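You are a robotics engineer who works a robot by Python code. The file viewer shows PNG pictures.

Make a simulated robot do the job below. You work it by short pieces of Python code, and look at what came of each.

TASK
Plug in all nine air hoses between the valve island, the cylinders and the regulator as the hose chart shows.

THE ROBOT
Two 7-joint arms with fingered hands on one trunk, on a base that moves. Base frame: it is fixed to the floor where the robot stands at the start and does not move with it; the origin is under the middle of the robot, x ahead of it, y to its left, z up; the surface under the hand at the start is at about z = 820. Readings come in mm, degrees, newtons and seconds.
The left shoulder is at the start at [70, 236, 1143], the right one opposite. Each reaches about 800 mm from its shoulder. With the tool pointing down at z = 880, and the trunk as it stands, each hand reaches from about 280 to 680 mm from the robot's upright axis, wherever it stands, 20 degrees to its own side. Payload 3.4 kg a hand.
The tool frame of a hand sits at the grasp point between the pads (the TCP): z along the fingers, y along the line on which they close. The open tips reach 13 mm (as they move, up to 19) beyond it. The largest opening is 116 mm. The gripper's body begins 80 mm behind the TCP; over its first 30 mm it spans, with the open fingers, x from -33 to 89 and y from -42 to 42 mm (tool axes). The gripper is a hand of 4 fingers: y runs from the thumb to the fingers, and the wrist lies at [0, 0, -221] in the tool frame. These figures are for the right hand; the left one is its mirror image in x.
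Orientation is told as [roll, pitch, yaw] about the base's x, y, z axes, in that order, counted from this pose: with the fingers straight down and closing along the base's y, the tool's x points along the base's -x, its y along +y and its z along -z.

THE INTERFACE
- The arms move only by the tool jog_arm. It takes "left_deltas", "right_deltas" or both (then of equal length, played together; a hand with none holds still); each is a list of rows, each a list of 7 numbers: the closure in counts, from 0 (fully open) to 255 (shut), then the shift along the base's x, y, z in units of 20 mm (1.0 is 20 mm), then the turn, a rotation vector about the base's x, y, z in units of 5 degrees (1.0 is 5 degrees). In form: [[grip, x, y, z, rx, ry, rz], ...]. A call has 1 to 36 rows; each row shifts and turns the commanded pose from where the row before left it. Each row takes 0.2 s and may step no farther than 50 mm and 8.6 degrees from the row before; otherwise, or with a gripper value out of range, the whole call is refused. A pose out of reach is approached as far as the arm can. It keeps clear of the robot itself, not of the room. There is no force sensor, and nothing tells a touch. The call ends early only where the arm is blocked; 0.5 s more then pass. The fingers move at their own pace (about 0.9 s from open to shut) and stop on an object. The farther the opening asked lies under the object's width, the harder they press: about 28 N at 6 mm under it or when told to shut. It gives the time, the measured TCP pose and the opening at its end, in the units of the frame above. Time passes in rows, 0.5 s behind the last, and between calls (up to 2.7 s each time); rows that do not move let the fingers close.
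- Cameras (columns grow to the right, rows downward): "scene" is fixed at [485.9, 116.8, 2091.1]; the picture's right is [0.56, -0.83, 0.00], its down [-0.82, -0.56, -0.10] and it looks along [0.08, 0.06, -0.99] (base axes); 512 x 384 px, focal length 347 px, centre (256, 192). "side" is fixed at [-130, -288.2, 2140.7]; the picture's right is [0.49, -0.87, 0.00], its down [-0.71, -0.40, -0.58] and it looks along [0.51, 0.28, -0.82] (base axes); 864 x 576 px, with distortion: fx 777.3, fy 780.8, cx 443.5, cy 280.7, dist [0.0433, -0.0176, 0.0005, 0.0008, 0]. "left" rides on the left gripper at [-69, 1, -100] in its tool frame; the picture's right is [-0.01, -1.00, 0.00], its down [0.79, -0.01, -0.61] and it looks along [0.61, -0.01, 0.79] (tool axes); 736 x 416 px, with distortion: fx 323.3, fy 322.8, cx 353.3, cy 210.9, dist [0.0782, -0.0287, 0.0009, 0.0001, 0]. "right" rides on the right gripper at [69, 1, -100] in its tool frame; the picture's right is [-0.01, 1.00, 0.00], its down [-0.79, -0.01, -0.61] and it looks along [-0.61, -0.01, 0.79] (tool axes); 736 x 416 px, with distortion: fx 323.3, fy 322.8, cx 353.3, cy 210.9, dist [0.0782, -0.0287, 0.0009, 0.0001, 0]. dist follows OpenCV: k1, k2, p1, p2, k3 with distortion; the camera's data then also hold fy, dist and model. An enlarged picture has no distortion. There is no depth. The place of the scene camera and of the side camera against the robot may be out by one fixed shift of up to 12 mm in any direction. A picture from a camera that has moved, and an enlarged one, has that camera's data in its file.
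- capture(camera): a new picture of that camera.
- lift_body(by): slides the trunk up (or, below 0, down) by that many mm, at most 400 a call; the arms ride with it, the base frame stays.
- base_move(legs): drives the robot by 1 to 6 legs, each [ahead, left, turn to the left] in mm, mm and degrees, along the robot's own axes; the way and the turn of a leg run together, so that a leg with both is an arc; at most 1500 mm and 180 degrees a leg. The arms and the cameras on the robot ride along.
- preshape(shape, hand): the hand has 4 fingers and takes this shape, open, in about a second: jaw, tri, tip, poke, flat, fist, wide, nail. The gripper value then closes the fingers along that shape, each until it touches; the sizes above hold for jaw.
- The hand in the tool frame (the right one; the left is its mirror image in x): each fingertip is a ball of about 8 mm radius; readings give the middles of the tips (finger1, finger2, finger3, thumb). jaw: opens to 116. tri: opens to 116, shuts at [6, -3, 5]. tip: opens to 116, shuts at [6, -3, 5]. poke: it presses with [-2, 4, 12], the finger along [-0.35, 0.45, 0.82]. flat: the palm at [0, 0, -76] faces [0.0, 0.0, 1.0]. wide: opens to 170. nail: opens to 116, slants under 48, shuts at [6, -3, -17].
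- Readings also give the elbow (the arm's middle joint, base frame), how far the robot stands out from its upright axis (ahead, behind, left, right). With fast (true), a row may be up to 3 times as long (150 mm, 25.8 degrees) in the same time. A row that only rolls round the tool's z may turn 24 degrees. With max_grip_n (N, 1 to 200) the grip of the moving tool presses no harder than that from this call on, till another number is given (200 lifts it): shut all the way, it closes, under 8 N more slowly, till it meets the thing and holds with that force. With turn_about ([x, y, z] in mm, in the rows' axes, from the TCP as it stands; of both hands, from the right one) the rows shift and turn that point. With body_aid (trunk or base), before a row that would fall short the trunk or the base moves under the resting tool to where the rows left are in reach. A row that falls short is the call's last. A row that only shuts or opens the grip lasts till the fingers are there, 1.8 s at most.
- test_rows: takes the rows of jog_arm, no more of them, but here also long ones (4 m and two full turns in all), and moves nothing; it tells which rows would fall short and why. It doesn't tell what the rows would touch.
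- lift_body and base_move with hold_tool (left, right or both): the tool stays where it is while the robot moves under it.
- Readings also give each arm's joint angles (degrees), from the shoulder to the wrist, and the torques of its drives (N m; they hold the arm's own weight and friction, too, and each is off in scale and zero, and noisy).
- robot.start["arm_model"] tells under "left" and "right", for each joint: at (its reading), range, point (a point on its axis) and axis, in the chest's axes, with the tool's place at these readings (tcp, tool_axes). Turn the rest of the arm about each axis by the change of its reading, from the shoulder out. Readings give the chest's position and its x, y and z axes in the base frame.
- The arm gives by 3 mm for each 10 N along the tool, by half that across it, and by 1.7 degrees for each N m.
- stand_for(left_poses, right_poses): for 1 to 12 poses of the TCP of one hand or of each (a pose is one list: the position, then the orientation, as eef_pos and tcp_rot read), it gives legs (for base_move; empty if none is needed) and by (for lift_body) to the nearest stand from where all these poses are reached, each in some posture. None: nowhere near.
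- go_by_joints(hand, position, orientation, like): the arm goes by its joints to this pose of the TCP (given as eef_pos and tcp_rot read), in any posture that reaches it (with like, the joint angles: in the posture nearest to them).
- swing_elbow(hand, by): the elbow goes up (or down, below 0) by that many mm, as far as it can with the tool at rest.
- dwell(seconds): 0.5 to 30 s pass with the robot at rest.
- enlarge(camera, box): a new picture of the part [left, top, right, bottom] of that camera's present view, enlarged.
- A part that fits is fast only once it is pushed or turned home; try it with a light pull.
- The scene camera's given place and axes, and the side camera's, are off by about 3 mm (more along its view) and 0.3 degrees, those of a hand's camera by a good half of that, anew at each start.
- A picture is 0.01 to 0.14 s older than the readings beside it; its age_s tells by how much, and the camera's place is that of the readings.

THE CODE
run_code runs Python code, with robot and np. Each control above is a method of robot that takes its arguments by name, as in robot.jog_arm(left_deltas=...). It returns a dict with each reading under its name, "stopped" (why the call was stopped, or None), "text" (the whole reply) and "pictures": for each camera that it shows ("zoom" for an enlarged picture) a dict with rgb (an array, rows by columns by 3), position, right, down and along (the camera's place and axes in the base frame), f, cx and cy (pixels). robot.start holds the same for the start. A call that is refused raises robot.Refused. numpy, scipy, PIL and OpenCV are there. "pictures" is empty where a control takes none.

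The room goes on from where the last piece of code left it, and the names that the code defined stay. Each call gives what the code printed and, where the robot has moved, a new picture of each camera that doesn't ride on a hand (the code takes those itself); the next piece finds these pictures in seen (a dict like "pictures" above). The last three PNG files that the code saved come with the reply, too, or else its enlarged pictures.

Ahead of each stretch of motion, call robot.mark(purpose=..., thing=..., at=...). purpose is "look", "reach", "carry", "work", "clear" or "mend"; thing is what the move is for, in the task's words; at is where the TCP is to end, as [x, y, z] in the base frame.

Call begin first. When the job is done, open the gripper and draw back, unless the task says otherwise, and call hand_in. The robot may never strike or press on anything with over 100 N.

Request:
begin()

```text
The code runs in /workdir/runs/start0.
t: 0.0
left_eef_pos: [471.8, 288.9, 1180.8]
left_tcp_rot: [0.0, 0.0, -0.1]
left_width: 115.8
left_shape: jaw
left_fingertips: [[-18.6, 65.2, 5.2], [18.8, 65.5, 4.9], [19.1, -66.0, 5.4], [-19.3, -65.9, 4.8]]
left_joint angles: [127.8, 48.5, -96.7, 80.2, -68.1, 115.2, -54.8]
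left_joint torques: [10.61, -3.06, 5.02, -1.33, 0.04, 0.11, -0.03]
left_elbow: [231.4, 423.0, 1263.9]
right_eef_pos: [276.0, -68.3, 1256.6]
right_tcp_rot: [0.1, 0.1, 0.1]
right_width: 116.1
right_shape: jaw
right_fingertips: [[19.4, 66.3, 4.4], [-19.2, 66.2, 5.3], [-18.7, -66.1, 4.9], [19.4, -66.0, 4.8]]
right_joint angles: [134.9, 26.5, -73.5, 96.8, 139.2, -115.1, -1.8]
right_joint torques: [7.01, 0.73, 4.01, -2.91, -0.02, 0.07, -0.04]
right_elbow: [247.0, -333.9, 1330.1]
trunk travel left (down, up): [-650.0, 290.0]
robot x, y, heading: [1.5, 4.6, -0.0]
stands out: [567.0, 263.0, 489.0, 401.0]
chest position: [2.1, 1.2, 1143.7]
chest axes: [[1.0, 0.0, -0.0024], [0.0, 1.0, -0.0007], [0.0024, 0.0007, 1.0]]
at 0 s; pictures: scene, side
```

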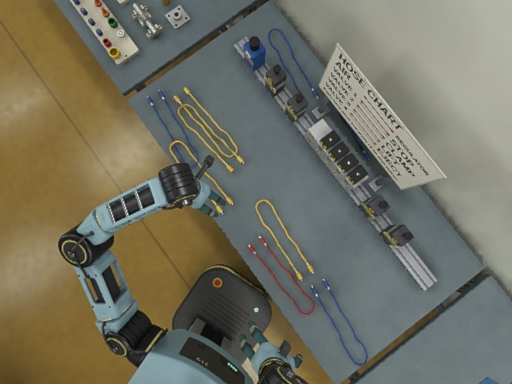

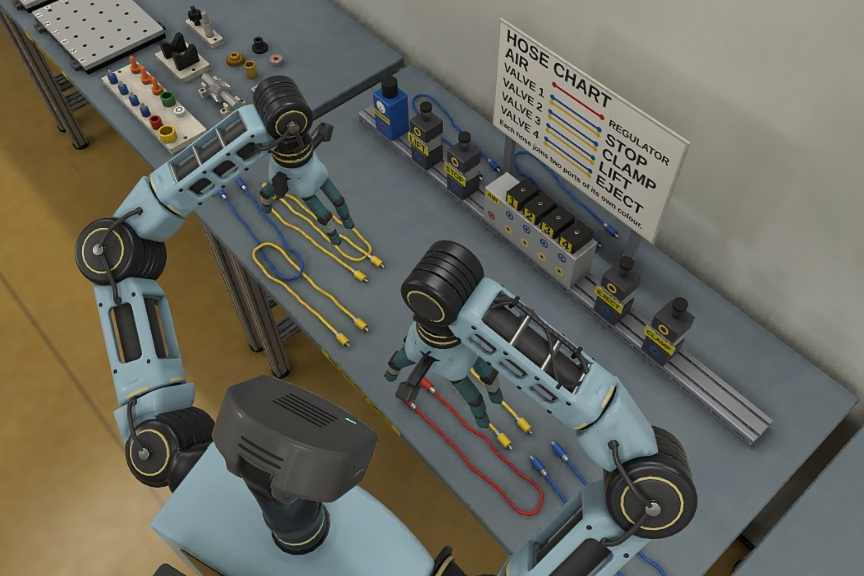

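```python
import json
print(robot.start.keys())
for k,v in robot.start.items():
    if k not in('pictures','text'): print(k,v)
for k,p in robot.start['pictures'].items():
    print(k,{a:(b if a!='rgb' else b.shape) for a,b in p.items()})
from PIL import Image
r=robot.enlarge(camera='side',box=[470,10,710,250])
print(r['text'])
Image.fromarray(r['pictures']['zoom']['rgb']).save('a.png')
r=robot.enlarge(camera='side',box=[460,160,620,300])
Image.fromarray(r['pictures']['zoom']['rgb']).save('b.png')
r=robot.enlarge(camera='side',box=[350,60,510,210])
Image.fromarray(r['pictures']['zoom']['rgb']).save('c.png')
print({a:(b if a!='rgb' else b.shape) for a,b in r['pictures']['zoom'].items()})
```

```text
dict_keys(['stopped', 'text', 't', 'left_eef_pos', 'left_tcp_rot', 'left_width', 'left_shape', 'left_fingertips', 'left_joint angles', 'left_joint torques', 'left_elbow', 'right_eef_pos', 'right_tcp_rot', 'right_width', 'right_shape', 'right_fingertips', 'right_joint angles', 'right_joint torques', 'right_elbow', 'trunk travel left (down, up)', 'robot x, y, heading', 'stands out', 'chest position', 'chest axes', 'pictures', 'arm_model'])
stopped None
t 0.0
left_eef_pos [471.8, 288.9, 1180.8]
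left_tcp_rot [0.0, 0.0, -0.1]
left_width 115.8
left_shape jaw
left_fingertips [[-18.6, 65.2, 5.2], [18.8, 65.5, 4.9], [19.1, -66.0, 5.4], [-19.3, -65.9, 4.8]]
left_joint angles [127.8, 48.5, -96.7, 80.2, -68.1, 115.2, -54.8]
left_joint torques [10.61, -3.06, 5.02, -1.33, 0.04, 0.11, -0.03]
left_elbow [231.4, 423.0, 1263.9]
right_eef_pos [276.0, -68.3, 1256.6]
right_tcp_rot [0.1, 0.1, 0.1]
right_width 116.1
right_shape jaw
right_fingertips [[19.4, 66.3, 4.4], [-19.2, 66.2, 5.3], [-18.7, -66.1, 4.9], [19.4, -66.0, 4.8]]
right_joint angles [134.9, 26.5, -73.5, 96.8, 139.2, -115.1, -1.8]
right_joint torques [7.01, 0.73, 4.01, -2.91, -0.02, 0.07, -0.04]
right_elbow [247.0, -333.9, 1330.1]
trunk travel left (down, up) [-650.0, 290.0]
robot x, y, heading [1.5, 4.6, -0.0]
stands out [567.0, 263.0, 489.0, 401.0]
chest position [2.1, 1.2, 1143.7]
chest axes [[1.0, 0.0, -0.0024], [0.0, 1.0, -0.0007], [0.0024, 0.0007, 1.0]]
arm_model {'left': {'at': [127.75, 48.51, -96.67, 80.2, -68.12, 115.23, -54.83], 'range': [[-66.0, 170.0], [-23.0, 147.0], [-147.0, 147.0], [2.0, 144.0], [-164.0, 164.0], [-115.0, 115.0], [-172.0, 172.0]], 'point': [[67.3, 168.4, 0.4], [67.3, 235.3, 0.4], [110.2, 296.7, 33.8], [229.1, 421.2, 122.3], [312.4, 395.0, 173.7], [464.6, 287.4, 262.2], [464.9, 287.4, 207.2]], 'axis': [[0.0, -1.0, -0.0007], [-0.6141, -0.0005, 0.7892], [-0.5228, -0.7488, -0.4074], [0.5413, 0.0775, -0.8372], [-0.7378, 0.5212, -0.4288], [0.5759, 0.8175, 0.0028], [-0.004, -0.0006, 1.0]], 'slides': [False, False, False, False, False, False, False], 'tcp': [465.5, 287.5, 40.8], 'tool_axes': [[-1.0, -0.0001, -0.004], [-0.0001, 1.0, 0.0006], [0.004, 0.0006, -1.0]]}, 'right': {'at': [134.88, 26.51, -73.54, 96.78, 139.21, -115.13, -1.81], 'range': [[-66.0, 170.0], [-23.0, 147.0], [-147.0, 147.0], [2.0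, 144.0], [-164.0, 164.0], [-115.0, 115.0], [-172.0, 172.0]], 'point': [[67.3, -170.0, 0.1], [67.3, -236.9, 0.1], [119.2, -273.5, 52.0], [243.2, -334.5, 187.5], [264.2, -256.5, 248.6], [269.7, -69.8, 336.4], [269.9, -69.7, 281.4]], 'axis': [[0.0, -1.0, -0.0007], [0.7073, 0.0005, -0.7069], [0.6326, -0.4468, 0.6326], [-0.7677, -0.254, 0.5883], [0.0268, 0.9046, 0.4254], [0.9995, -0.0314, 0.0038], [0.0038, 0.0008, -1.0]], 'slides': [False, False, False, False, False, False, False], 'tcp': [270.5, -69.6, 115.0], 'tool_axes': [[-1.0, -0.0002, -0.0038], [-0.0002, 1.0, 0.0008], [0.0038, 0.0008, -1.0]]}}
scene {'position': array([ 485.9,  116.8, 2091.1]), 'right': array([ 0.5623, -0.8269,  0.    ]), 'down': array([-0.8227, -0.5595, -0.1005]), 'along': array([ 0.0831,  0.0565, -0.9949]), 'f': 347.1, 'cx': 256.0, 'cy': 192.0, 'age_s': 0.126, 'rgb': (384, 512, 3)}
right {'position': array([ 207.5,  -67. , 1358.2]), 'right': array([ 1.e-02,  1.e+00, -6.e-04]), 'down': array([ 0.7964, -0.0076,  0.6047]), 'along': array([ 0.6047, -0.0066, -0.7965]), 'f': 323.3, 'cx': 353.3, 'cy': 210.9, 'fy': 322.8, 'dist': array([ 0.0782, -0.0287,  0.0009,  0.0001,  0.    ]), 'model': 'radial', 'age_s': 0.03, 'rgb': (416, 736, 3)}
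left {'position': array([ 540.3,  289.8, 1282.3]), 'right': array([ 8.e-03, -1.e+00,  5.e-04]), 'down': array([-0.794 , -0.0061,  0.6079]), 'along': array([-0.6078, -0.0053, -0.794 ]), 'f': 323.3, 'cx': 353.3, 'cy': 210.9, 'fy': 322.8, 'dist': array([ 0.0782, -0.0287,  0.0009,  0.0001,  0.    ]), 'model': 'radial', 'age_s': 0.044, 'rgb': (416, 736, 3)}
side {'position': array([-130. , -288.2, 2140.7]), 'right': array([ 0.4857, -0.8741,  0.    ]), 'down': array([-0.7134, -0.3964, -0.5779]), 'along': array([ 0.5051,  0.2807, -0.8161]), 'f': 777.3, 'cx': 443.5, 'cy': 280.7, 'fy': 780.8, 'dist': array([ 0.0433, -0.0176,  0.0005,  0.0008,  0.    ]), 'model': 'radial', 'age_s': 0.078, 'rgb': (576, 864, 3)}
2.42 times; it has an f, cx and cy of its own
{'position': array([-130. , -288.2, 2140.7]), 'right': array([ 0.4857, -0.8741,  0.    ]), 'down': array([-0.7134, -0.3964, -0.5779]), 'along': array([ 0.5051,  0.2807, -0.8161]), 'f': 3011.6, 'cx': 484.1, 'cy': 848.5, 'age_s': 0.078, 'rgb': (576, 864, 3)}
at 0 s; pictures: a.png, b.png, c.png
```

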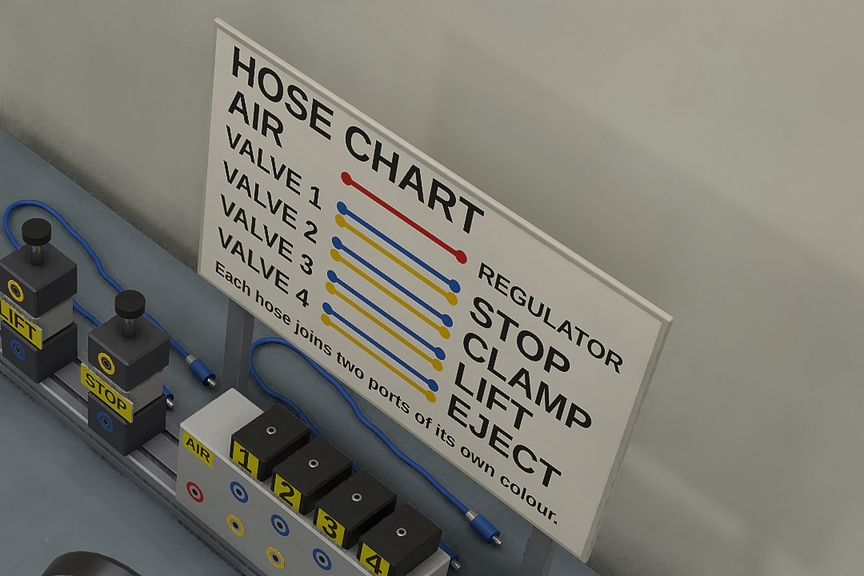

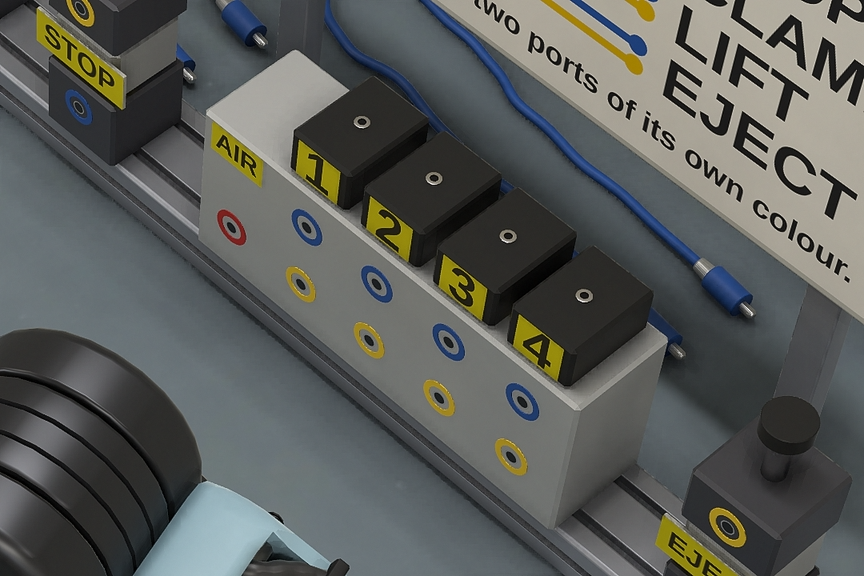

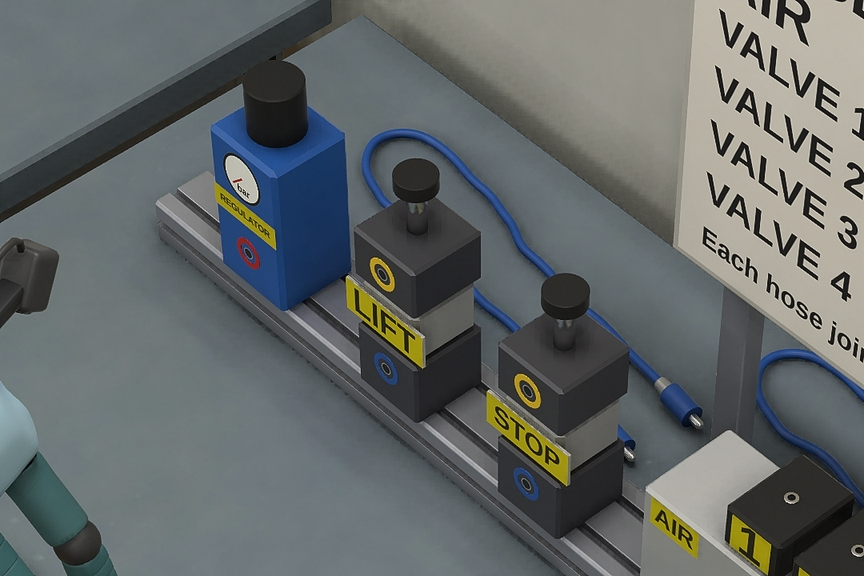

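```python
def zoom(cam,box,name=None):
    r=robot.enlarge(camera=cam,box=box)
    p=r['pictures']['zoom']
    if name: Image.fromarray(p['rgb']).save(name)
    return p
Z={}
Z['a']=zoom('side',[560,240,780,450],'a.png')
Z['b']=zoom('side',[200,160,420,360],'b.png')
Z['c']=zoom('side',[380,350,680,576],'c.png')
```

```text
at 0 s; pictures: a.png, b.png, c.png
```

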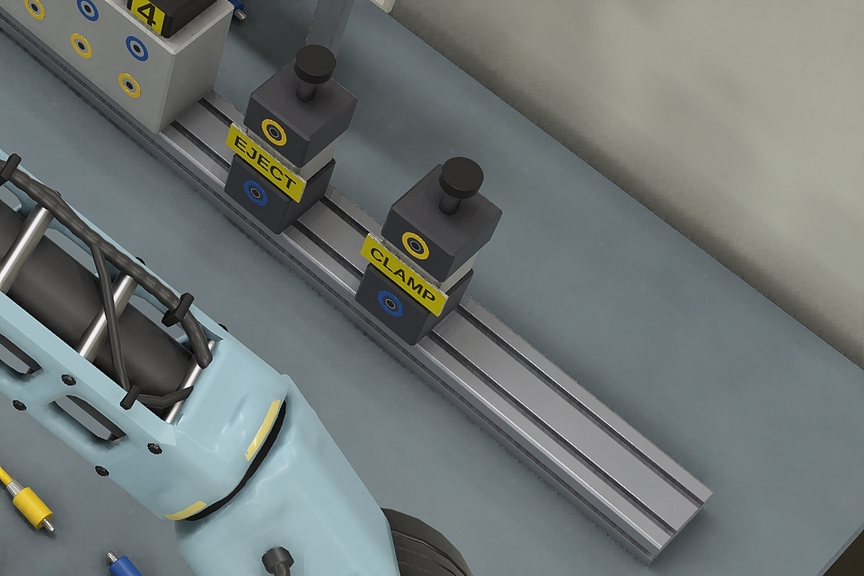

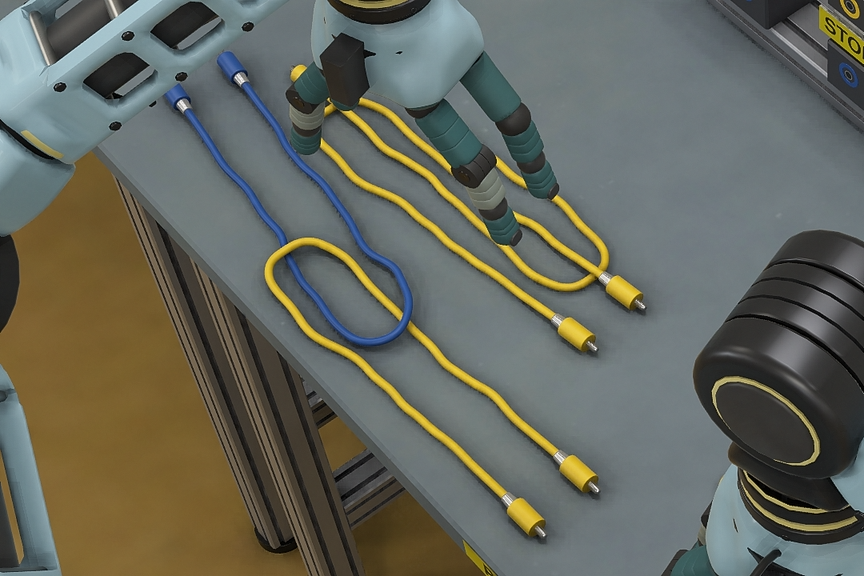

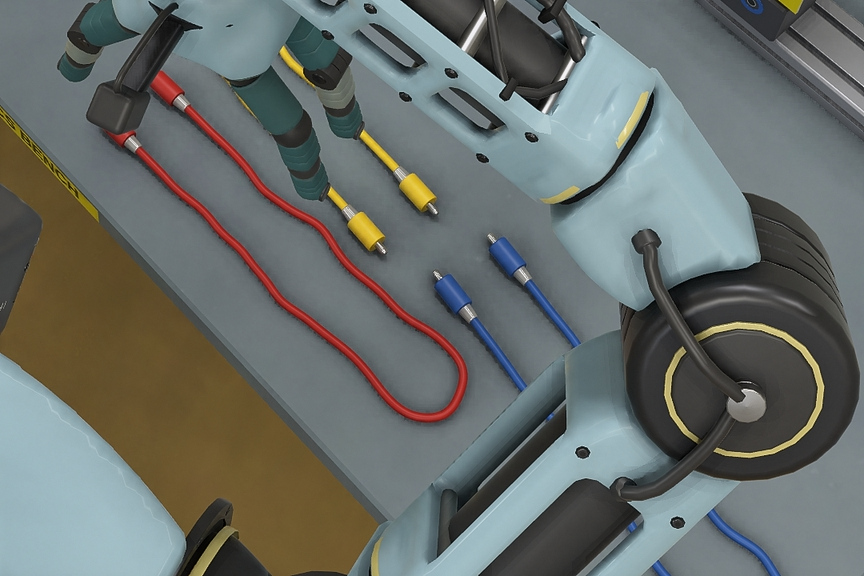

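```python
Z['d']=zoom('scene',[120,0,380,230],'a.png')
Z['e']=zoom('scene',[220,150,490,384],'b.png')
im=np.vstack([robot.start['pictures']['left']['rgb'],robot.start['pictures']['right']['rgb']])
Image.fromarray(im).save('c.png')
```

```text
at 0 s; pictures: a.png, b.png, c.png
```

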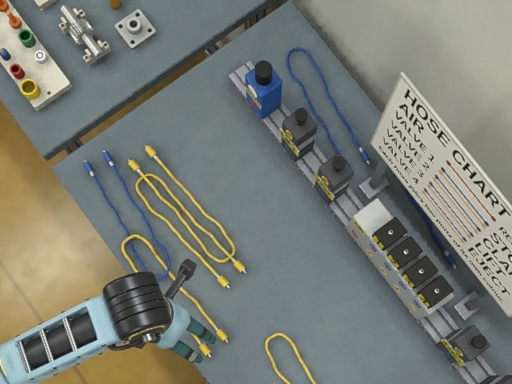

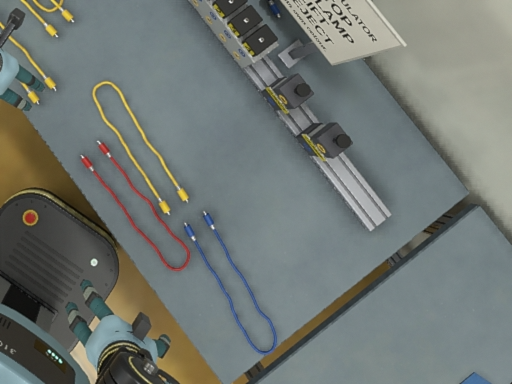

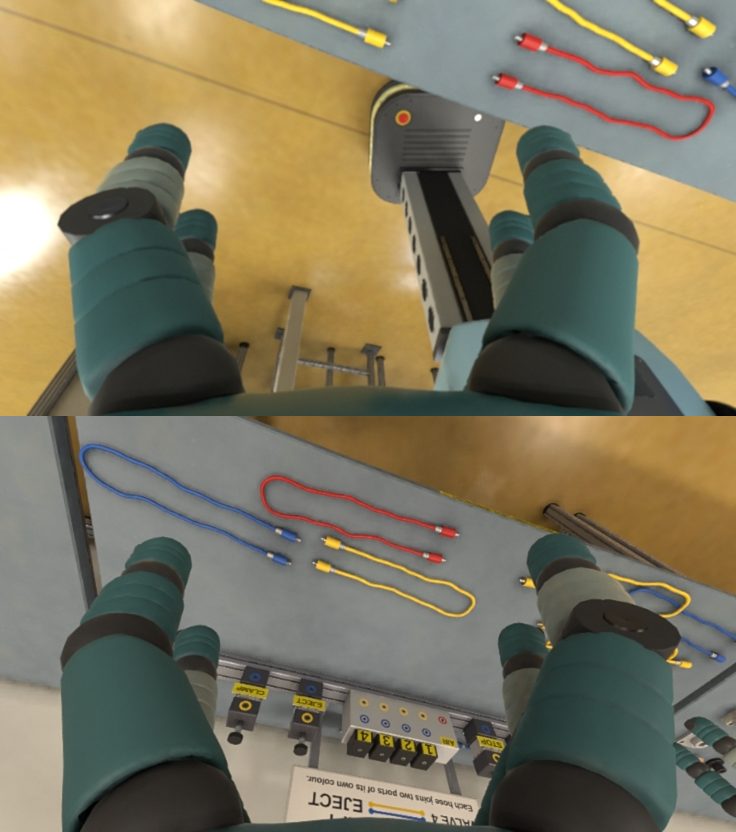

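```python
import cv2, pickle
from scipy.spatial.transform import Rotation as Rot
from scipy.optimize import least_squares
lib='''
import numpy as np, cv2
from PIL import Image
from scipy.spatial.transform import Rotation as Rot
def camR(p):
    M=np.array([p['right'],p['down'],p['along']],float)
    U,S,Vt=np.linalg.svd(M); return U@Vt
def camK(p): return np.array([[p['f'],0,p['cx']],[0,p.get('fy',p['f']),p['cy']],[0,0,1.]])
def camD(p): return np.array(p['dist'],float) if 'dist' in p else np.zeros(5)
def proj(p,X):
    X=np.asarray(X,float); sh=X.shape[:-1]; X=X.reshape(-1,3)
    c=(X-p['position'])@camR(p).T
    x=c[:,0]/c[:,2]; y=c[:,1]/c[:,2]; k1,k2,p1,p2,k3=camD(p)
    r2=x*x+y*y; r2c=np.minimum(r2,2.2); g=1+k1*r2c+k2*r2c*r2c
    xd=x*g+2*p1*x*y+p2*(r2+2*x*x); yd=y*g+p1*(r2+2*y*y)+2*p2*x*y
    K=camK(p); uv=np.stack([K[0,0]*xd+K[0,2],K[1,1]*yd+K[1,2]],-1)
    uv[c[:,2]<=0]=-1e4
    return uv.reshape(sh+(2,))
def ray(p,uv):
    uv=np.asarray(uv,float); sh=uv.shape[:-1]
    n=cv2.undistortPointsIter(uv.reshape(-1,1,2),camK(p),camD(p),None,None,(3,50,1e-9)).reshape(-1,2)
    d=np.c_[n,np.ones(len(n))]@camR(p); d/=np.linalg.norm(d,axis=1)[:,None]
    return d.reshape(sh+(3,))
def hit(p,uv,z=None,n=None,d0=None):
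    if z is not None: n=np.array([0,0,1.]); d0=z
    d=ray(p,uv); t=(d0-p['position']@n)/(d@n)
    return p['position']+d*np.asarray(t)[...,None]
def tri(obs):
    A=np.zeros((3,3)); b=np.zeros(3)
    for p,uv in obs:
        d=ray(p,uv); M=np.eye(3)-np.outer(d,d); A+=M; b+=M@p['position']
    X=np.linalg.solve(A,b)
    return X,[float(np.linalg.norm(np.cross(ray(p,uv),X-p['position']))) for p,uv in obs]
def rectify(p,o,ex,ey,w,h,s):
    gx,gy=np.meshgrid(np.arange(w),np.arange(h))
    X=np.asarray(o,float)+gx[...,None]*np.asarray(ex,float)*s+gy[...,None]*np.asarray(ey,float)*s
    uv=proj(p,X).astype(np.float32)
    return cv2.remap(p['rgb'],uv[...,0],uv[...,1],cv2.INTER_CUBIC)
def save(a,n): Image.fromarray(np.ascontiguousarray(a)).save(n)
'''
open('lib.py','w').write(lib); exec(lib)
S0=robot.start['pictures']
# rail corner etc. triangulated
zs=zoom('scene',[380,240,460,300],'a.png')
zs2=zoom('scene',[220,25,300,85],'b.png')
zs3=zoom('scene',[300,115,390,195],'c.png')
```

```text
at 0 s; pictures: a.png, b.png, c.png
```

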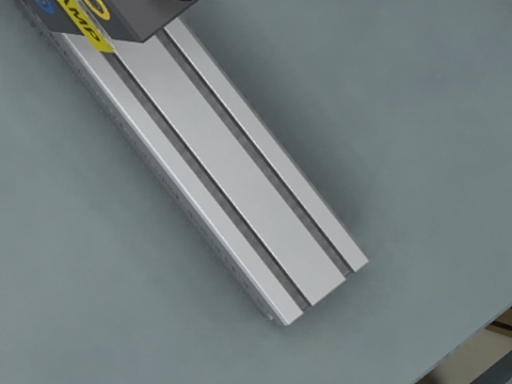

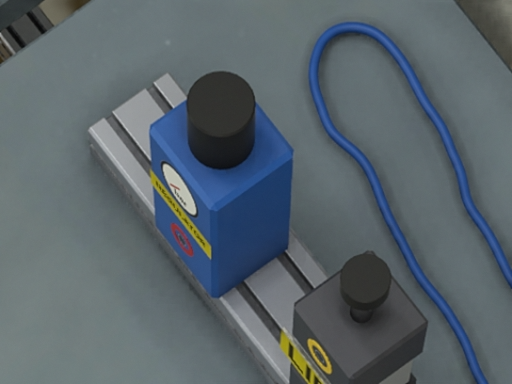

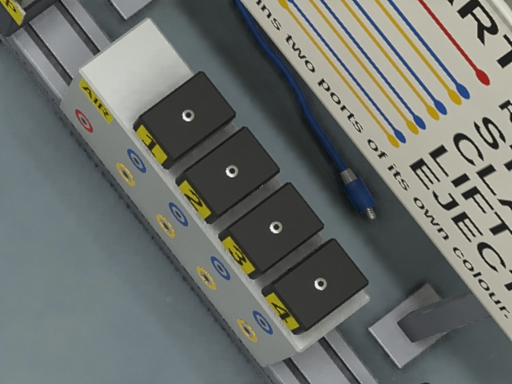

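```python
zb=zoom('side',[460,160,620,300]); zc=zoom('side',[350,60,510,210]); za=Z['a']
pairs={
'railRf':[(zs,(286,325)),(za,(652,563))],
'railRb':[(zs,(368,262)),(za,(712,493))],
'railLf':[(zs2,(88,130)),(zc,(156,198))],
'railLb':[(zs2,(168,73)),(zc,(208,170))],
'reg':[(zs2,(182,240)),(zc,(248.5,253))],
'liftY':[(zs2,(319.5,356)),(zc,(382,274))],
'air':[(zs3,(83.5,121)),(zb,(231.5,227))],
'b1':[(zs3,(136.5,161)),(zb,(306.5,227))],
'b2':[(zs3,(178,214)),(zb,(376.5,284))],
'b3':[(zs3,(220,268)),(zb,(448.5,342))],
'b4':[(zs3,(262.5,322)),(zb,(522,402))],
'y1':[(zs3,(125.5,174)),(zb,(300.5,284.5))],
'y2':[(zs3,(165.5,225.5)),(zb,(369,340))],
'y3':[(zs3,(206,278)),(zb,(439,398))],
'y4':[(zs3,(247,330)),(zb,(511,456.5))],
't1':[(zs3,(188,115.5)),(zb,(361.5,122))],
't4':[(zs3,(320.5,284)),(zb,(584.5,295.5))],
'knobreg':[(zs2,(221,104)),(zc,(274,80))],
'knoblift':[(zs2,(366,279)),(zc,(416,175))],
'bplug':[(zs3,(372,216)),(zb,(752,315))],
}
T={}
for k,v in pairs.items():
    X,e=tri(v); T[k]=X; print(k,X.round(1),np.round(e,1))
d=T['railLf']-T['railRf']; print(np.linalg.norm(d),np.degrees(np.arctan2(d[1],d[0])))
d=T['railLb']-T['railRb']; print(np.linalg.norm(d),np.degrees(np.arctan2(d[1],d[0])))
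```

```text
railRf [ 631.8 -494.3  839.8] [6.1 6.1]
railRb [ 685.6 -508.8  856.9] [2.3 2.3]
railLf [995.8 566.3 858.2] [2. 2.]
railLb [1057.7  561.3  834.9] [8.9 8.9]
reg [961.6 476.3 882.3] [2.3 2.3]
liftY [920.7 358.1 955.1] [2.4 2.4]
air [843.3 135.3 886.3] [2.2 2.2]
b1 [826.9  87.9 930.9] [2.4 2.4]
b2 [811.7  42.7 930.1] [2.3 2.3]
b3 [795.9  -2.8 930.5] [2.3 2.3]
b4 [780.4 -48.2 930.2] [2.4 2.4]
y1 [827.6  88.1 885.4] [2.4 2.4]
y2 [811.8  42.7 886. ] [2.3 2.3]
y3 [795.7  -2.9 886.4] [2.3 2.3]
y4 [780.2 -48.3 886.8] [2.4 2.4]
t1 [857.3  77.5 983.5] [2.4 2.4]
t4 [810.3 -58.9 984.1] [2.3 2.3]
knobreg [988.2 467.  997.4] [2.3 2.3]
knoblift [ 945.7  349.3 1011.9] [2.4 2.4]
bplug [922.6 -99.2 863.8] [17.3 17.3]
1121.4995481045312 71.0551210398735
1133.0946145966388 70.8279726824916
at 0 s; pictures: 013_zoom.png, 014_zoom.png
```

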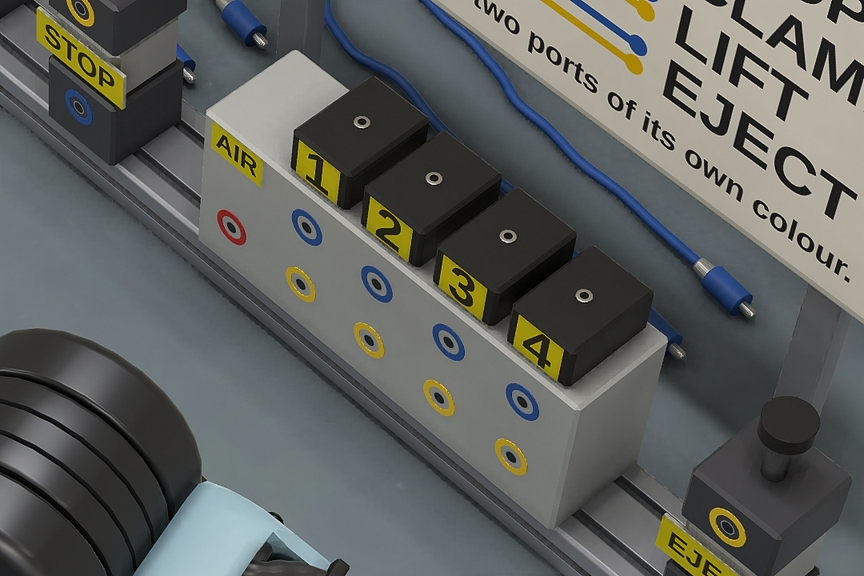

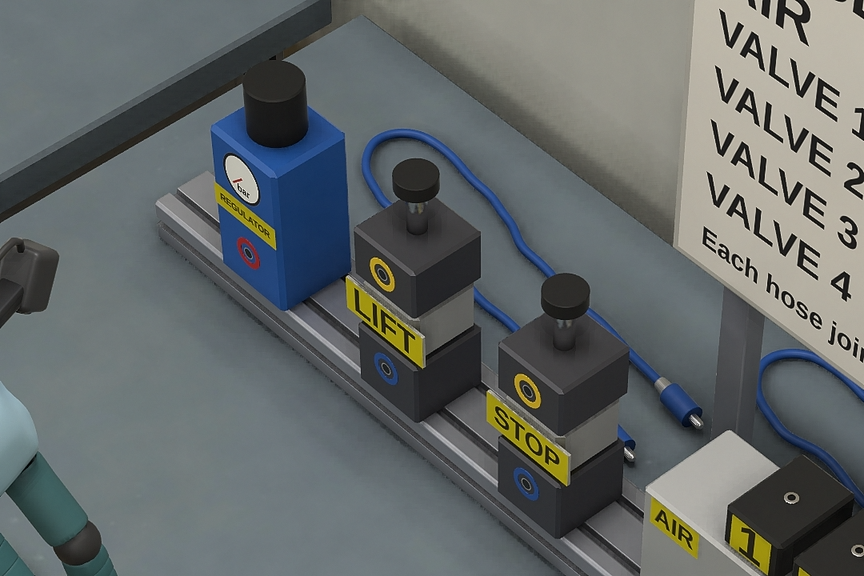

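```python
TH=np.radians(-19.0)
EU=np.array([np.cos(TH),np.sin(TH),0]); EV=np.array([-np.sin(TH),np.cos(TH),0]); EZ=np.array([0,0,1.])
RB=np.array([EU,EV,EZ]).T
def toB(X): return np.asarray(X,float)@RB
def toW(b): return np.asarray(b,float)@RB.T
for k in T: print(k,toB(T[k]).round(1))
def topview(cam,z,u0,u1,v0,v1,s=1.0,grid=50,tiles=True):
    w=int((v1-v0)/s); h=int((u1-u0)/s)
    o=toW([u1,v1,z])
    base=robot.capture(camera=cam)['pictures'][cam] if isinstance(cam,str) else cam
    out=rectify(base,o,-EV,-EU,w,h,s)
    if tiles and isinstance(cam,str):
        H,W=base['rgb'].shape[:2]
        gx,gy=np.meshgrid(np.arange(w),np.arange(h))
        X=o+gx[...,None]*-EV*s+gy[...,None]*-EU*s
        uv=proj(base,X); ok=(uv[...,0]>0)&(uv[...,0]<W)&(uv[...,1]>0)&(uv[...,1]<H)
        x0,y0=uv[ok].min(0); x1,y1=uv[ok].max(0)
        tw,th=W/tiles if tiles is not True else W/3,H/tiles if tiles is not True else H/3
        for yy in np.arange(y0,y1,th*0.9):
            for xx in np.arange(x0,x1,tw*0.9):
                a=min(xx,W-tw);b=min(yy,H-th)
                m=ok&(uv[...,0]>a)&(uv[...,0]<a+tw)&(uv[...,1]>b)&(uv[...,1]<b+th)
                if not m.any(): continue
                p=zoom(cam,[int(a),int(b),int(a+tw),int(b+th)])
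                q=proj(p,X).astype(np.float32); m=(q[...,0]>2)&(q[...,0]<W-3)&(q[...,1]>2)&(q[...,1]<H-3)
                out[m]=cv2.remap(p['rgb'],q[...,0],q[...,1],cv2.INTER_CUBIC)[m]
    out=np.ascontiguousarray(out)
    if grid:
        for v in np.arange(np.ceil(v0/grid)*grid,v1,grid):
            x=int(round((v1-v)/s)); cv2.line(out,(x,0),(x,8),(255,255,255),1); cv2.putText(out,str(int(v)),(x-12,20),0,0.35,(255,255,255),1)
            for u in np.arange(np.ceil(u0/grid)*grid,u1,grid):
                y=int(round((u1-u)/s)); cv2.drawMarker(out,(x,y),(255,255,255),0,4,1)
        for u in np.arange(np.ceil(u0/grid)*grid,u1,grid):
            y=int(round((u1-u)/s)); cv2.putText(out,str(int(u)),(2,y+4),0,0.35,(255,255,255),1)
    return out
save(topview('scene',829,250,1020,-400,1000,1.0),'a.png')
save(topview('side',829,250,1020,-400,1000,1.0),'b.png')
```

```text
railRf [ 758.3 -261.7  839.8]
railRb [ 813.9 -257.8  856.9]
railLf [757.2 859.7 858.2]
railLb [817.3 875.1 834.9]
reg [754.2 763.4 882.3]
liftY [754.  638.4 955.1]
air [753.4 402.5 886.3]
b1 [753.2 352.3 930.9]
b2 [753.6 304.6 930.1]
b3 [753.4 256.4 930.5]
b4 [753.6 208.5 930.2]
y1 [753.8 352.7 885.4]
y2 [753.7 304.7 886. ]
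y3 [753.3 256.3 886.4]
y4 [753.5 208.3 886.8]
t1 [785.3 352.4 983.5]
t4 [785.3 208.1 984.1]
knobreg [782.3 763.3 997.4]
knoblift [ 780.4  638.2 1011.9]
bplug [904.6 206.6 863.8]
at 0 s; pictures: a.png, b.png
```

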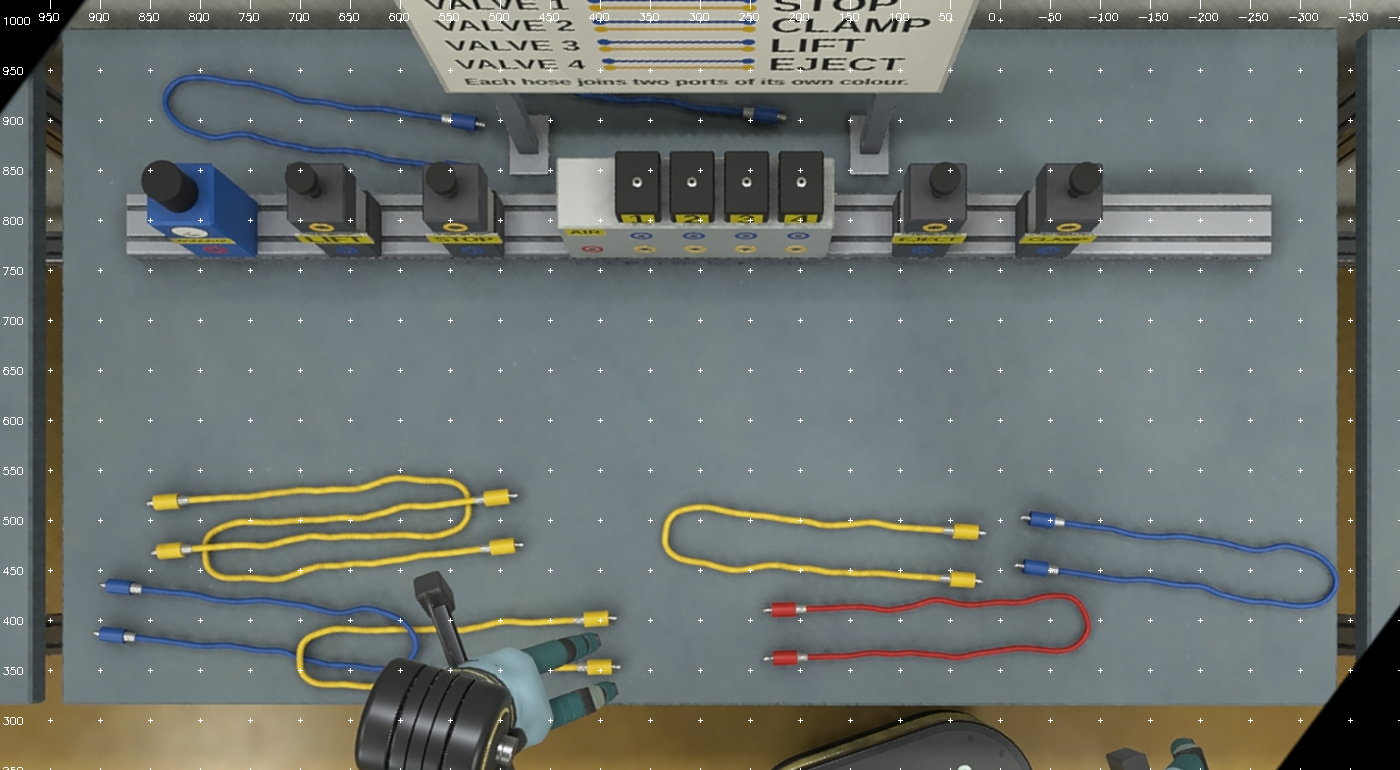

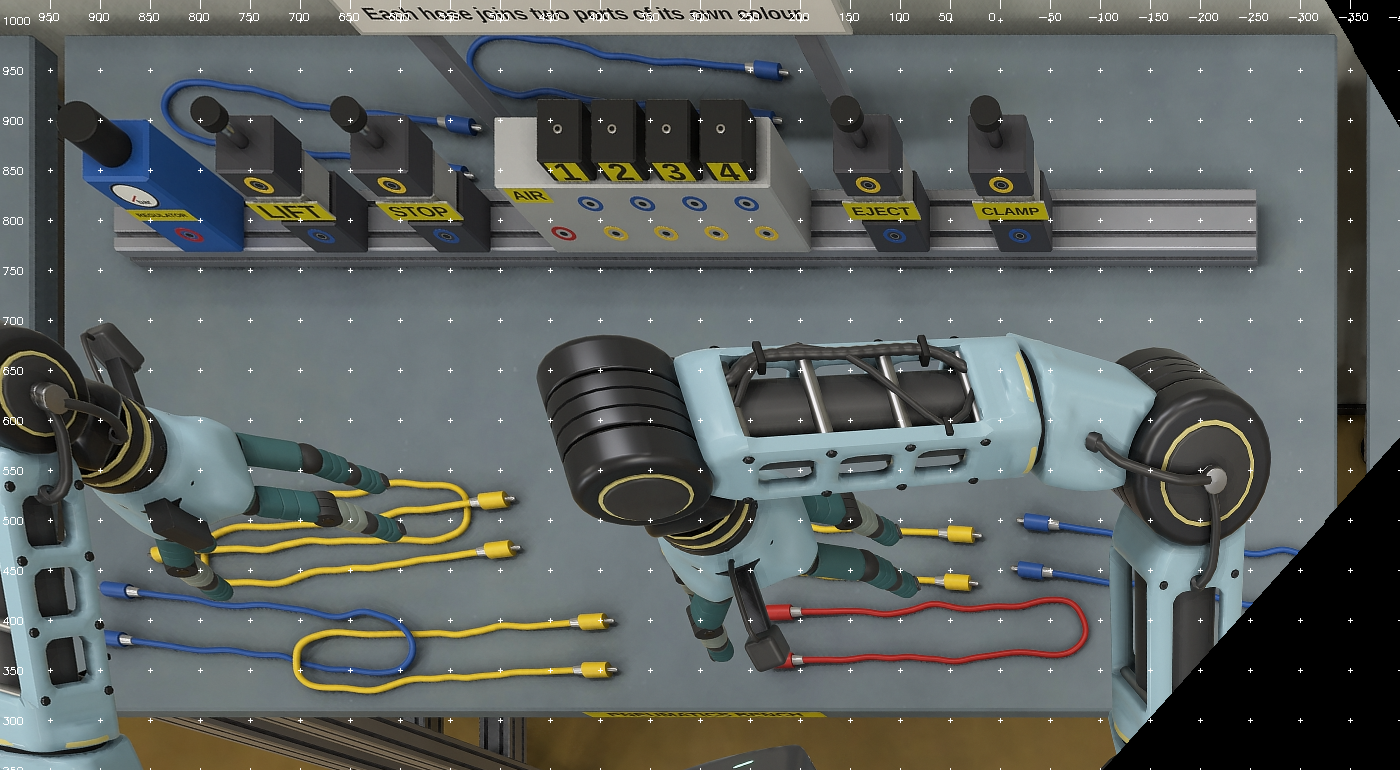

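```python
zl=zoom('left',[330,50,600,416],'a.png')
zsc=zoom('scene',[120,240,320,384],'b.png')
zsd=zoom('side',[130,330,500,576],'c.png')
sc=S0['scene']; sd=S0['side']
for nm,a,b in [('boardTL',(337.5,44),(500,19)),('boardTR',(446,178),(690,142)),('boardBL',(320,85),(494,123)),('boardBR',(402,189),(655,243))]:
    X,e=tri([(sc,a),(sd,b)]); print(nm,toB(X).round(0),np.round(e,1))
```

```text
boardTL [ 861.  517. 1252.] [3.3 3.3]
boardTR [ 860.   89. 1258.] [1.5 1.5]
boardBL [863. 515. 998.] [3. 3.]
boardBR [863.  88. 997.] [1. 1.]
at 0 s; pictures: a.png, b.png, c.png
```

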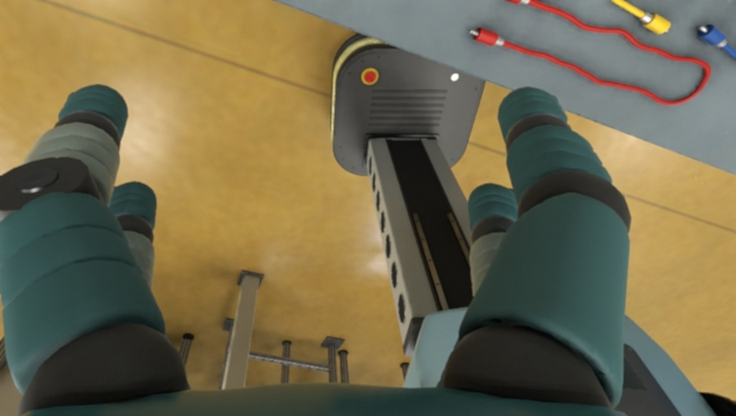

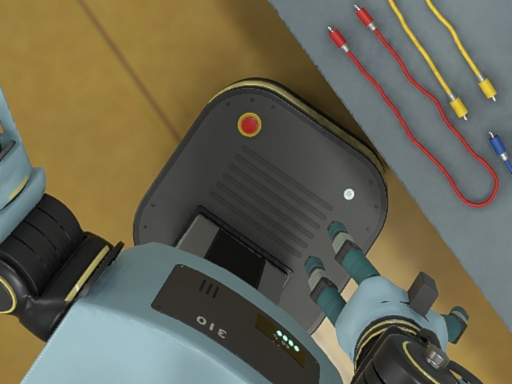

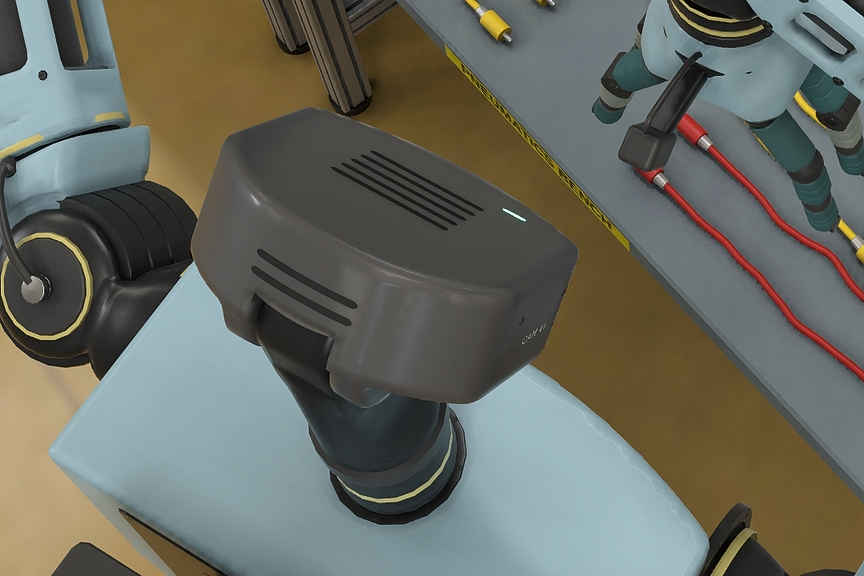

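```python
for nm,a,b in [('estop',(249,124),(369,76)),('white',(349,194),(455,77)),('colL',(200,208),(367,137)),('colR',(290,272),(439,137))]:
    X,e=tri([(zsc,a),(zl,b)]); print(nm,X.round(0),np.round(e,1))
zt=tri([(zsc,(249,124)),(zl,(369,76))])[0][2]
for uv in [(240,86),(300,105),(384,180),(135,230),(175,150)]:
    print(uv,hit(zsc,uv,z=zt-15).round(0))
print('chest', [hit(zsc,uv,z=1230).round(0) for uv in [(150,243),(230,272),(300,320)]])
print('chest side', [hit(zsd,uv,z=1230).round(0) for uv in [(525,365),(620,440),(700,530),(50,452)]])
print('table leg', [toB(hit(zsd,uv,z=0)).round(0) for uv in [(350,100),(290,45)]])
# plug size
pz=zoom('side',[320,305,380,355],'a.png')
pz2=zoom('side',[490,405,590,490],'b.png')
pz3=zoom('side',[90,200,330,420],'c.png')
```

```text
estop [133. 123. 239.] [0.9 0.9]
white [ 133. -124.  241.] [1.1 1.1]
colL [-53. 112. 262.] [2.9 2.9]
colR [ -50. -109.  267.] [0.2 0.2]
(240, 86) [184. 182. 224.]
(300, 105) [222.  57. 224.]
(384, 180) [ 194. -170.  224.]
(135, 230) [-173.  193.  224.]
(175, 150) [  3. 218. 224.]
chest [array([ 181.,  134., 1230.]), array([ 201.,   57., 1230.]), array([ 203.,  -22., 1230.])]
chest side [array([ 118.,  -28., 1230.]), array([ 109.,  -91., 1230.]), array([  90., -149., 1230.]), array([ -36.,  155., 1230.])]
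table leg [array([377., 895.,   0.]), array([ 365., 1019.,    0.])]
at 0 s; pictures: a.png, b.png, c.png
```

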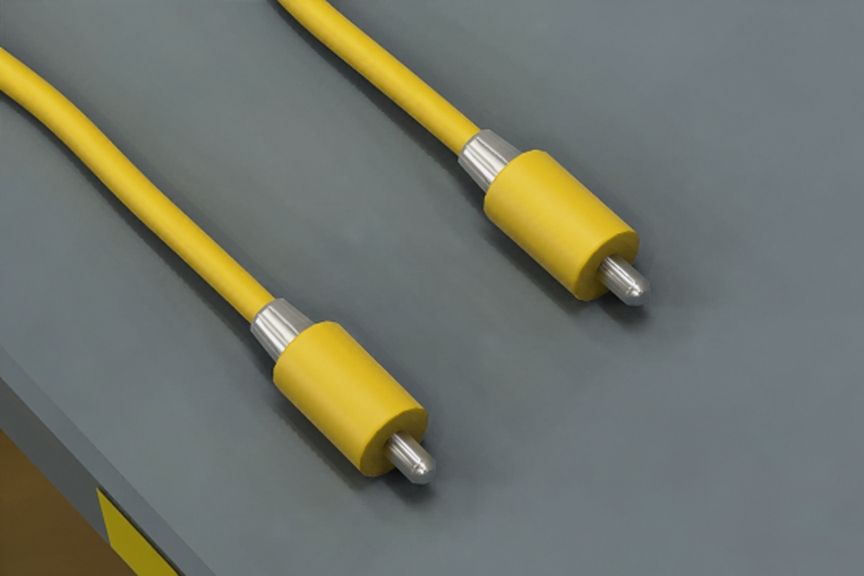

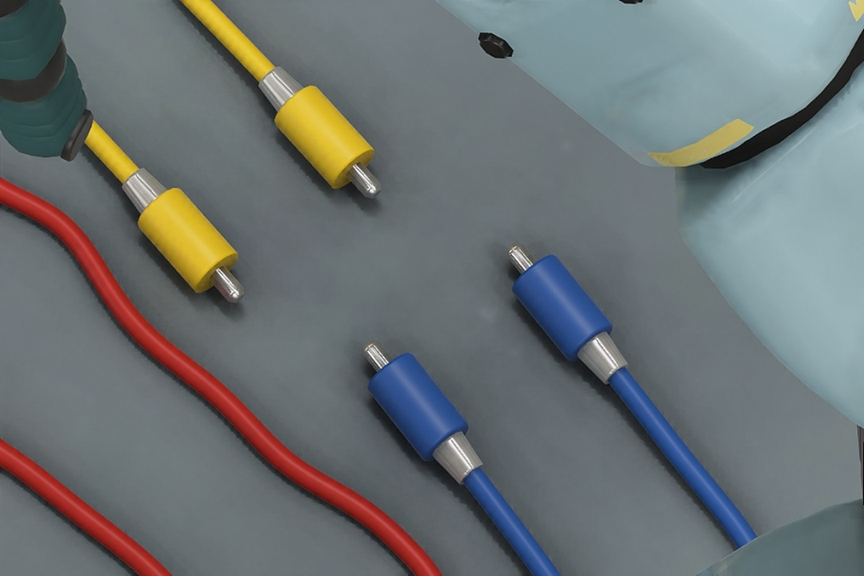

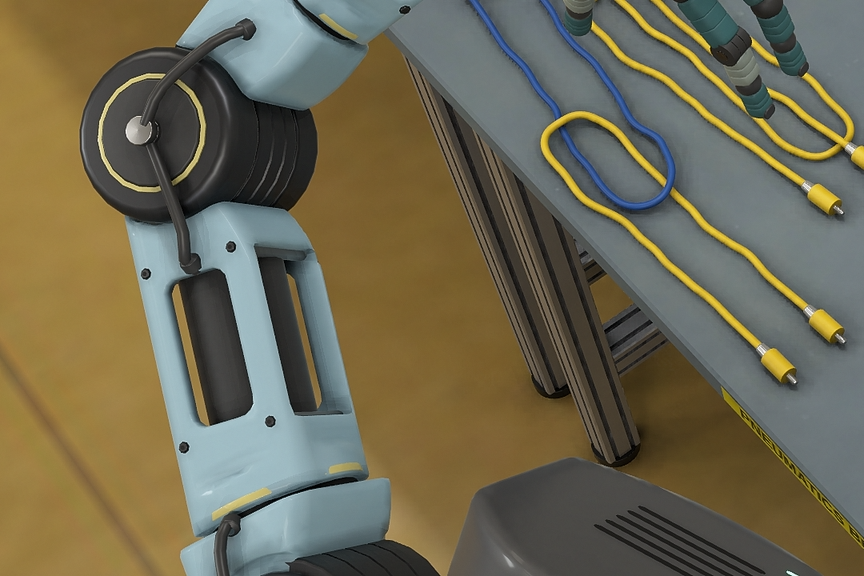

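```python
lib2='''
AM=robot.start['arm_model']
R0=np.array([[-1,0,0],[0,1,0],[0,0,-1.]])
def rpy2R(r): return Rot.from_euler('xyz',r,degrees=True).as_matrix()@R0
def R2rpy(R): return Rot.from_matrix(R@R0.T).as_euler('xyz',degrees=True)
def fk(hand,q):
    m=AM[hand]; R=np.eye(3); t=np.zeros(3); pts=[];axs=[]
    for i in range(7):
        a=np.array(m['axis'][i]); a=a/np.linalg.norm(a); p=np.array(m['point'][i])
        pts.append(R@p+t); axs.append(R@a)
        Ri=Rot.from_rotvec(a*np.radians(q[i]-m['at'][i])).as_matrix()
        t=R@(p-Ri@p)+t; R=R@Ri
    return R@np.array(m['tcp'])+t, R@np.array(m['tool_axes']).T, np.array(pts), np.array(axs)
'''
open('lib2.py','w').write(lib2); exec(lib2)
def ik(hand,p,R,q0,elbow_z=None,w=0.02):
    rg=np.array(AM[hand]['range'])
    def f(q):
        P,Rr,pts,_=fk(hand,q)
        e=[P-p,Rot.from_matrix(Rr@R.T).as_rotvec()*300]
        if elbow_z is not None: e.append([w*(pts[3][2]-elbow_z)])
        else: e.append((q-q0)*0.002)
        return np.concatenate(e)
    s=least_squares(f,np.clip(q0,rg[:,0]+.1,rg[:,1]-.1),bounds=(rg[:,0],rg[:,1]))
    return s.x,np.linalg.norm(s.fun[:6])
def Rtool(hand,head,tilt=0,roll=0):
    # in bench frame: head = direction of plug nose (deg, 0=+U, 90=+V); camera trails; tilt>0 leans wrist back
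    R=Rot.from_euler('z',head,degrees=True).as_matrix()@Rot.from_euler('x',roll,degrees=True).as_matrix()@Rot.from_euler('y',-tilt,degrees=True).as_matrix()
    if hand=='left': R=R@np.diag([-1,-1,1.])
    return R@R0
for hand,sg in(('right',-1),('left',1)):
    q0=np.array(AM[hand]['at']); 
    print(hand)
    for (du,dv,z) in [(600,236,886),(600,0,886),(560,-50,886),(560,400,886),(300,100,833),(300,300,833),(400,100,833),(400,400,833),(400,-100,833),(300,550,833)]:
        out=[]
        for head in(0,90,-90):
            best=None
            for q7 in(-120,0,120):
                qq=q0.copy(); qq[6]=q7; qq[0]=90
                q,e=ik(hand,np.array([du,sg*dv,z-1143.]),Rtool(hand,head),qq,elbow_z=-20)
                if best is None or e<best[1]-0.05: best=(q,e)
            out.append(best)
        print(du,sg*dv,z,out[0][0].round(0),[(round(o[0][6]),round(o[1],1)) for o in out],fk(hand,out[0][0])[2][3].round(0))
print(tri([(zsc,(150,243)),(zl,(425,316))]))
```

```text
right
600 -236 886 [ 85.  30. -88.  57.  87. -87. -63.] [(-63, np.float64(0.0)), (-153, np.float64(0.0)), (27, np.float64(0.0))] [ 317. -349.  -20.]
600 0 886 [ 85. -18. -79.  11.  77. -87. -61.] [(-61, np.float64(3.4)), (-151, np.float64(3.4)), (29, np.float64(3.4))] [ 318. -125.  -17.]
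560 50 886 [ 85. -14. -89.  31.  85. -87. -45.] [(-45, np.float64(0.0)), (-135, np.float64(0.0)), (-135, np.float64(0.0))] [ 325. -144.  -20.]
560 -400 886 [ 83.  52. -86.  64.  87. -87. -78.] [(-78, np.float64(0.0)), (-168, np.float64(0.0)), (12, np.float64(0.0))] [ 257. -434.  -20.]
300 -100 833 [  87.   41. -106.  133.   76.  -78.    3.] [(3, np.float64(0.0)), (-87, np.float64(0.0)), (-87, np.float64(0.0))] [ 290. -397.  -20.]
300 -300 833 [ 126.   90. -147.  139.   74.  -77.  -39.] [(-39, np.float64(0.0)), (-129, np.float64(0.0)), (51, np.float64(0.0))] [  94. -510.  -11.]
400 -100 833 [  86.   37. -102.  112.   82.  -78.  -14.] [(-14, np.float64(0.0)), (-104, np.float64(0.0)), (-104, np.float64(0.0))] [ 301. -380.  -20.]
400 -400 833 [ 65.  84. -79. 109.  83. -78. -64.] [(-64, np.float64(0.0)), (-154, np.float64(0.0)), (26, np.float64(0.0))] [ 122. -506.  -20.]
400 100 833 [  87.   -4. -103.   79.   90.  -77.   -7.] [(-7, np.float64(0.0)), (-97, np.float64(0.0)), (-97, np.float64(0.0))] [ 338. -190.  -20.]
300 -550 833 [  98.  109. -112.  104.   84.  -78.  -93.] [(-93, np.float64(0.0)), (172, np.float64(0.2)), (-3, np.float64(0.0))] [   6. -504.  -20.]
left
600 236 886 [ 85.  30. -88.  57. -93.  87. 117.] [(117, np.float64(0.0)), (-153, np.float64(0.0)), (27, np.float64(0.0))] [317. 349. -20.]
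600 0 886 [  90.  -19. -133.   11.  -47.   82.  118.] [(118, np.float64(2.9)), (-151, np.float64(2.9)), (28, np.float64(2.9))] [318. 124. -17.]
560 -50 886 [ 85. -13. -88.  32. -95.  87. 135.] [(135, np.float64(0.0)), (-135, np.float64(0.0)), (45, np.float64(0.0))] [326. 145. -20.]
560 400 886 [ 83.  52. -85.  64. -93.  87. 102.] [(102, np.float64(0.0)), (-168, np.float64(0.0)), (12, np.float64(0.0))] [257. 433. -20.]
300 100 833 [  45.   40.  -68.  133. -121.  105.  172.] [(172, np.float64(0.1)), (-87, np.float64(0.0)), (93, np.float64(0.0))] [ 234.  391. -153.]
300 300 833 [ 126.   91. -147.  139. -106.   77.  140.] [(140, np.float64(0.0)), (-130, np.float64(0.0)), (50, np.float64(0.0))] [ 92. 509. -11.]
400 100 833 [  86.   38. -102.  112.  -98.   78.  166.] [(166, np.float64(0.0)), (-104, np.float64(0.0)), (76, np.float64(0.0))] [300. 380. -20.]
400 400 833 [ 63.  84. -77. 109. -97.  78. 116.] [(116, np.float64(0.0)), (-154, np.float64(0.0)), (26, np.float64(0.0))] [122. 504. -20.]
400 -100 833 [  99.   -8. -115.   79.  -75.   66.  172.] [(172, np.float64(0.1)), (-97, np.float64(0.0)), (83, np.float64(0.0))] [334. 173.  29.]
300 550 833 [  99.  109. -112.  104.  -96.   78.   86.] [(86, np.float64(0.0)), (172, np.float64(0.1)), (-4, np.float64(0.0))] [  7. 503. -20.]
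(array([ 96.91266769, 137.18376998, 992.34614164]), [1.2681317681109432, 1.268131768110946])
at 0 s; pictures: none, as the robot has not moved
```

```python
def zoom_at(cam,base,X,half,name=None):
    uv=proj(base,X); H,W=base['rgb'].shape[:2]
    hw=half; hh=half*H/W
    x0=int(np.clip(uv[0]-hw,0,W-2*hw)); y0=int(np.clip(uv[1]-hh,0,H-2*hh))
    return zoom(cam,[x0,y0,int(x0+2*hw),int(y0+2*hh)],name)
def colmask(rgb,col):
    hsv=cv2.cvtColor(rgb,cv2.COLOR_RGB2HSV).astype(int); h,s,v=hsv[...,0],hsv[...,1],hsv[...,2]
    if col=='y': m=(h>=18)&(h<=34)&(s>120)&(v>50)
    if col=='r': m=((h<8)|(h>170))&(s>110)&(v>35)
    if col=='b': m=(h>=104)&(h<=120)&(s>125)&(v>30)
    return m.astype(np.uint8)
X=toW([460,20,828])
ims=[];ZZ={}
for cam,half in(('left',62),('right',62),('scene',42),('side',72)):
    p=zoom_at(cam,S0[cam],X,half); ZZ[cam]=p
    ims.append(cv2.resize(p['rgb'],(736,int(736*p['rgb'].shape[0]/p['rgb'].shape[1])))[:416])
save(np.vstack([np.hstack(ims[:2]),np.hstack(ims[2:])]),'a.png')
X=toW([387,216,828]); ims=[];Z2={}
for cam,half in(('left',62),('right',62),('scene',42),('side',72)):
    p=zoom_at(cam,S0[cam],X,half); Z2[cam]=p
    ims.append(cv2.resize(p['rgb'],(736,int(736*p['rgb'].shape[0]/p['rgb'].shape[1])))[:416])
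save(np.vstack([np.hstack(ims[:2]),np.hstack(ims[2:])]),'b.png')
zr=zoom('right',[330,255,470,340],'c.png')
```

```text
at 0 s; pictures: a.png, b.png, c.png
```

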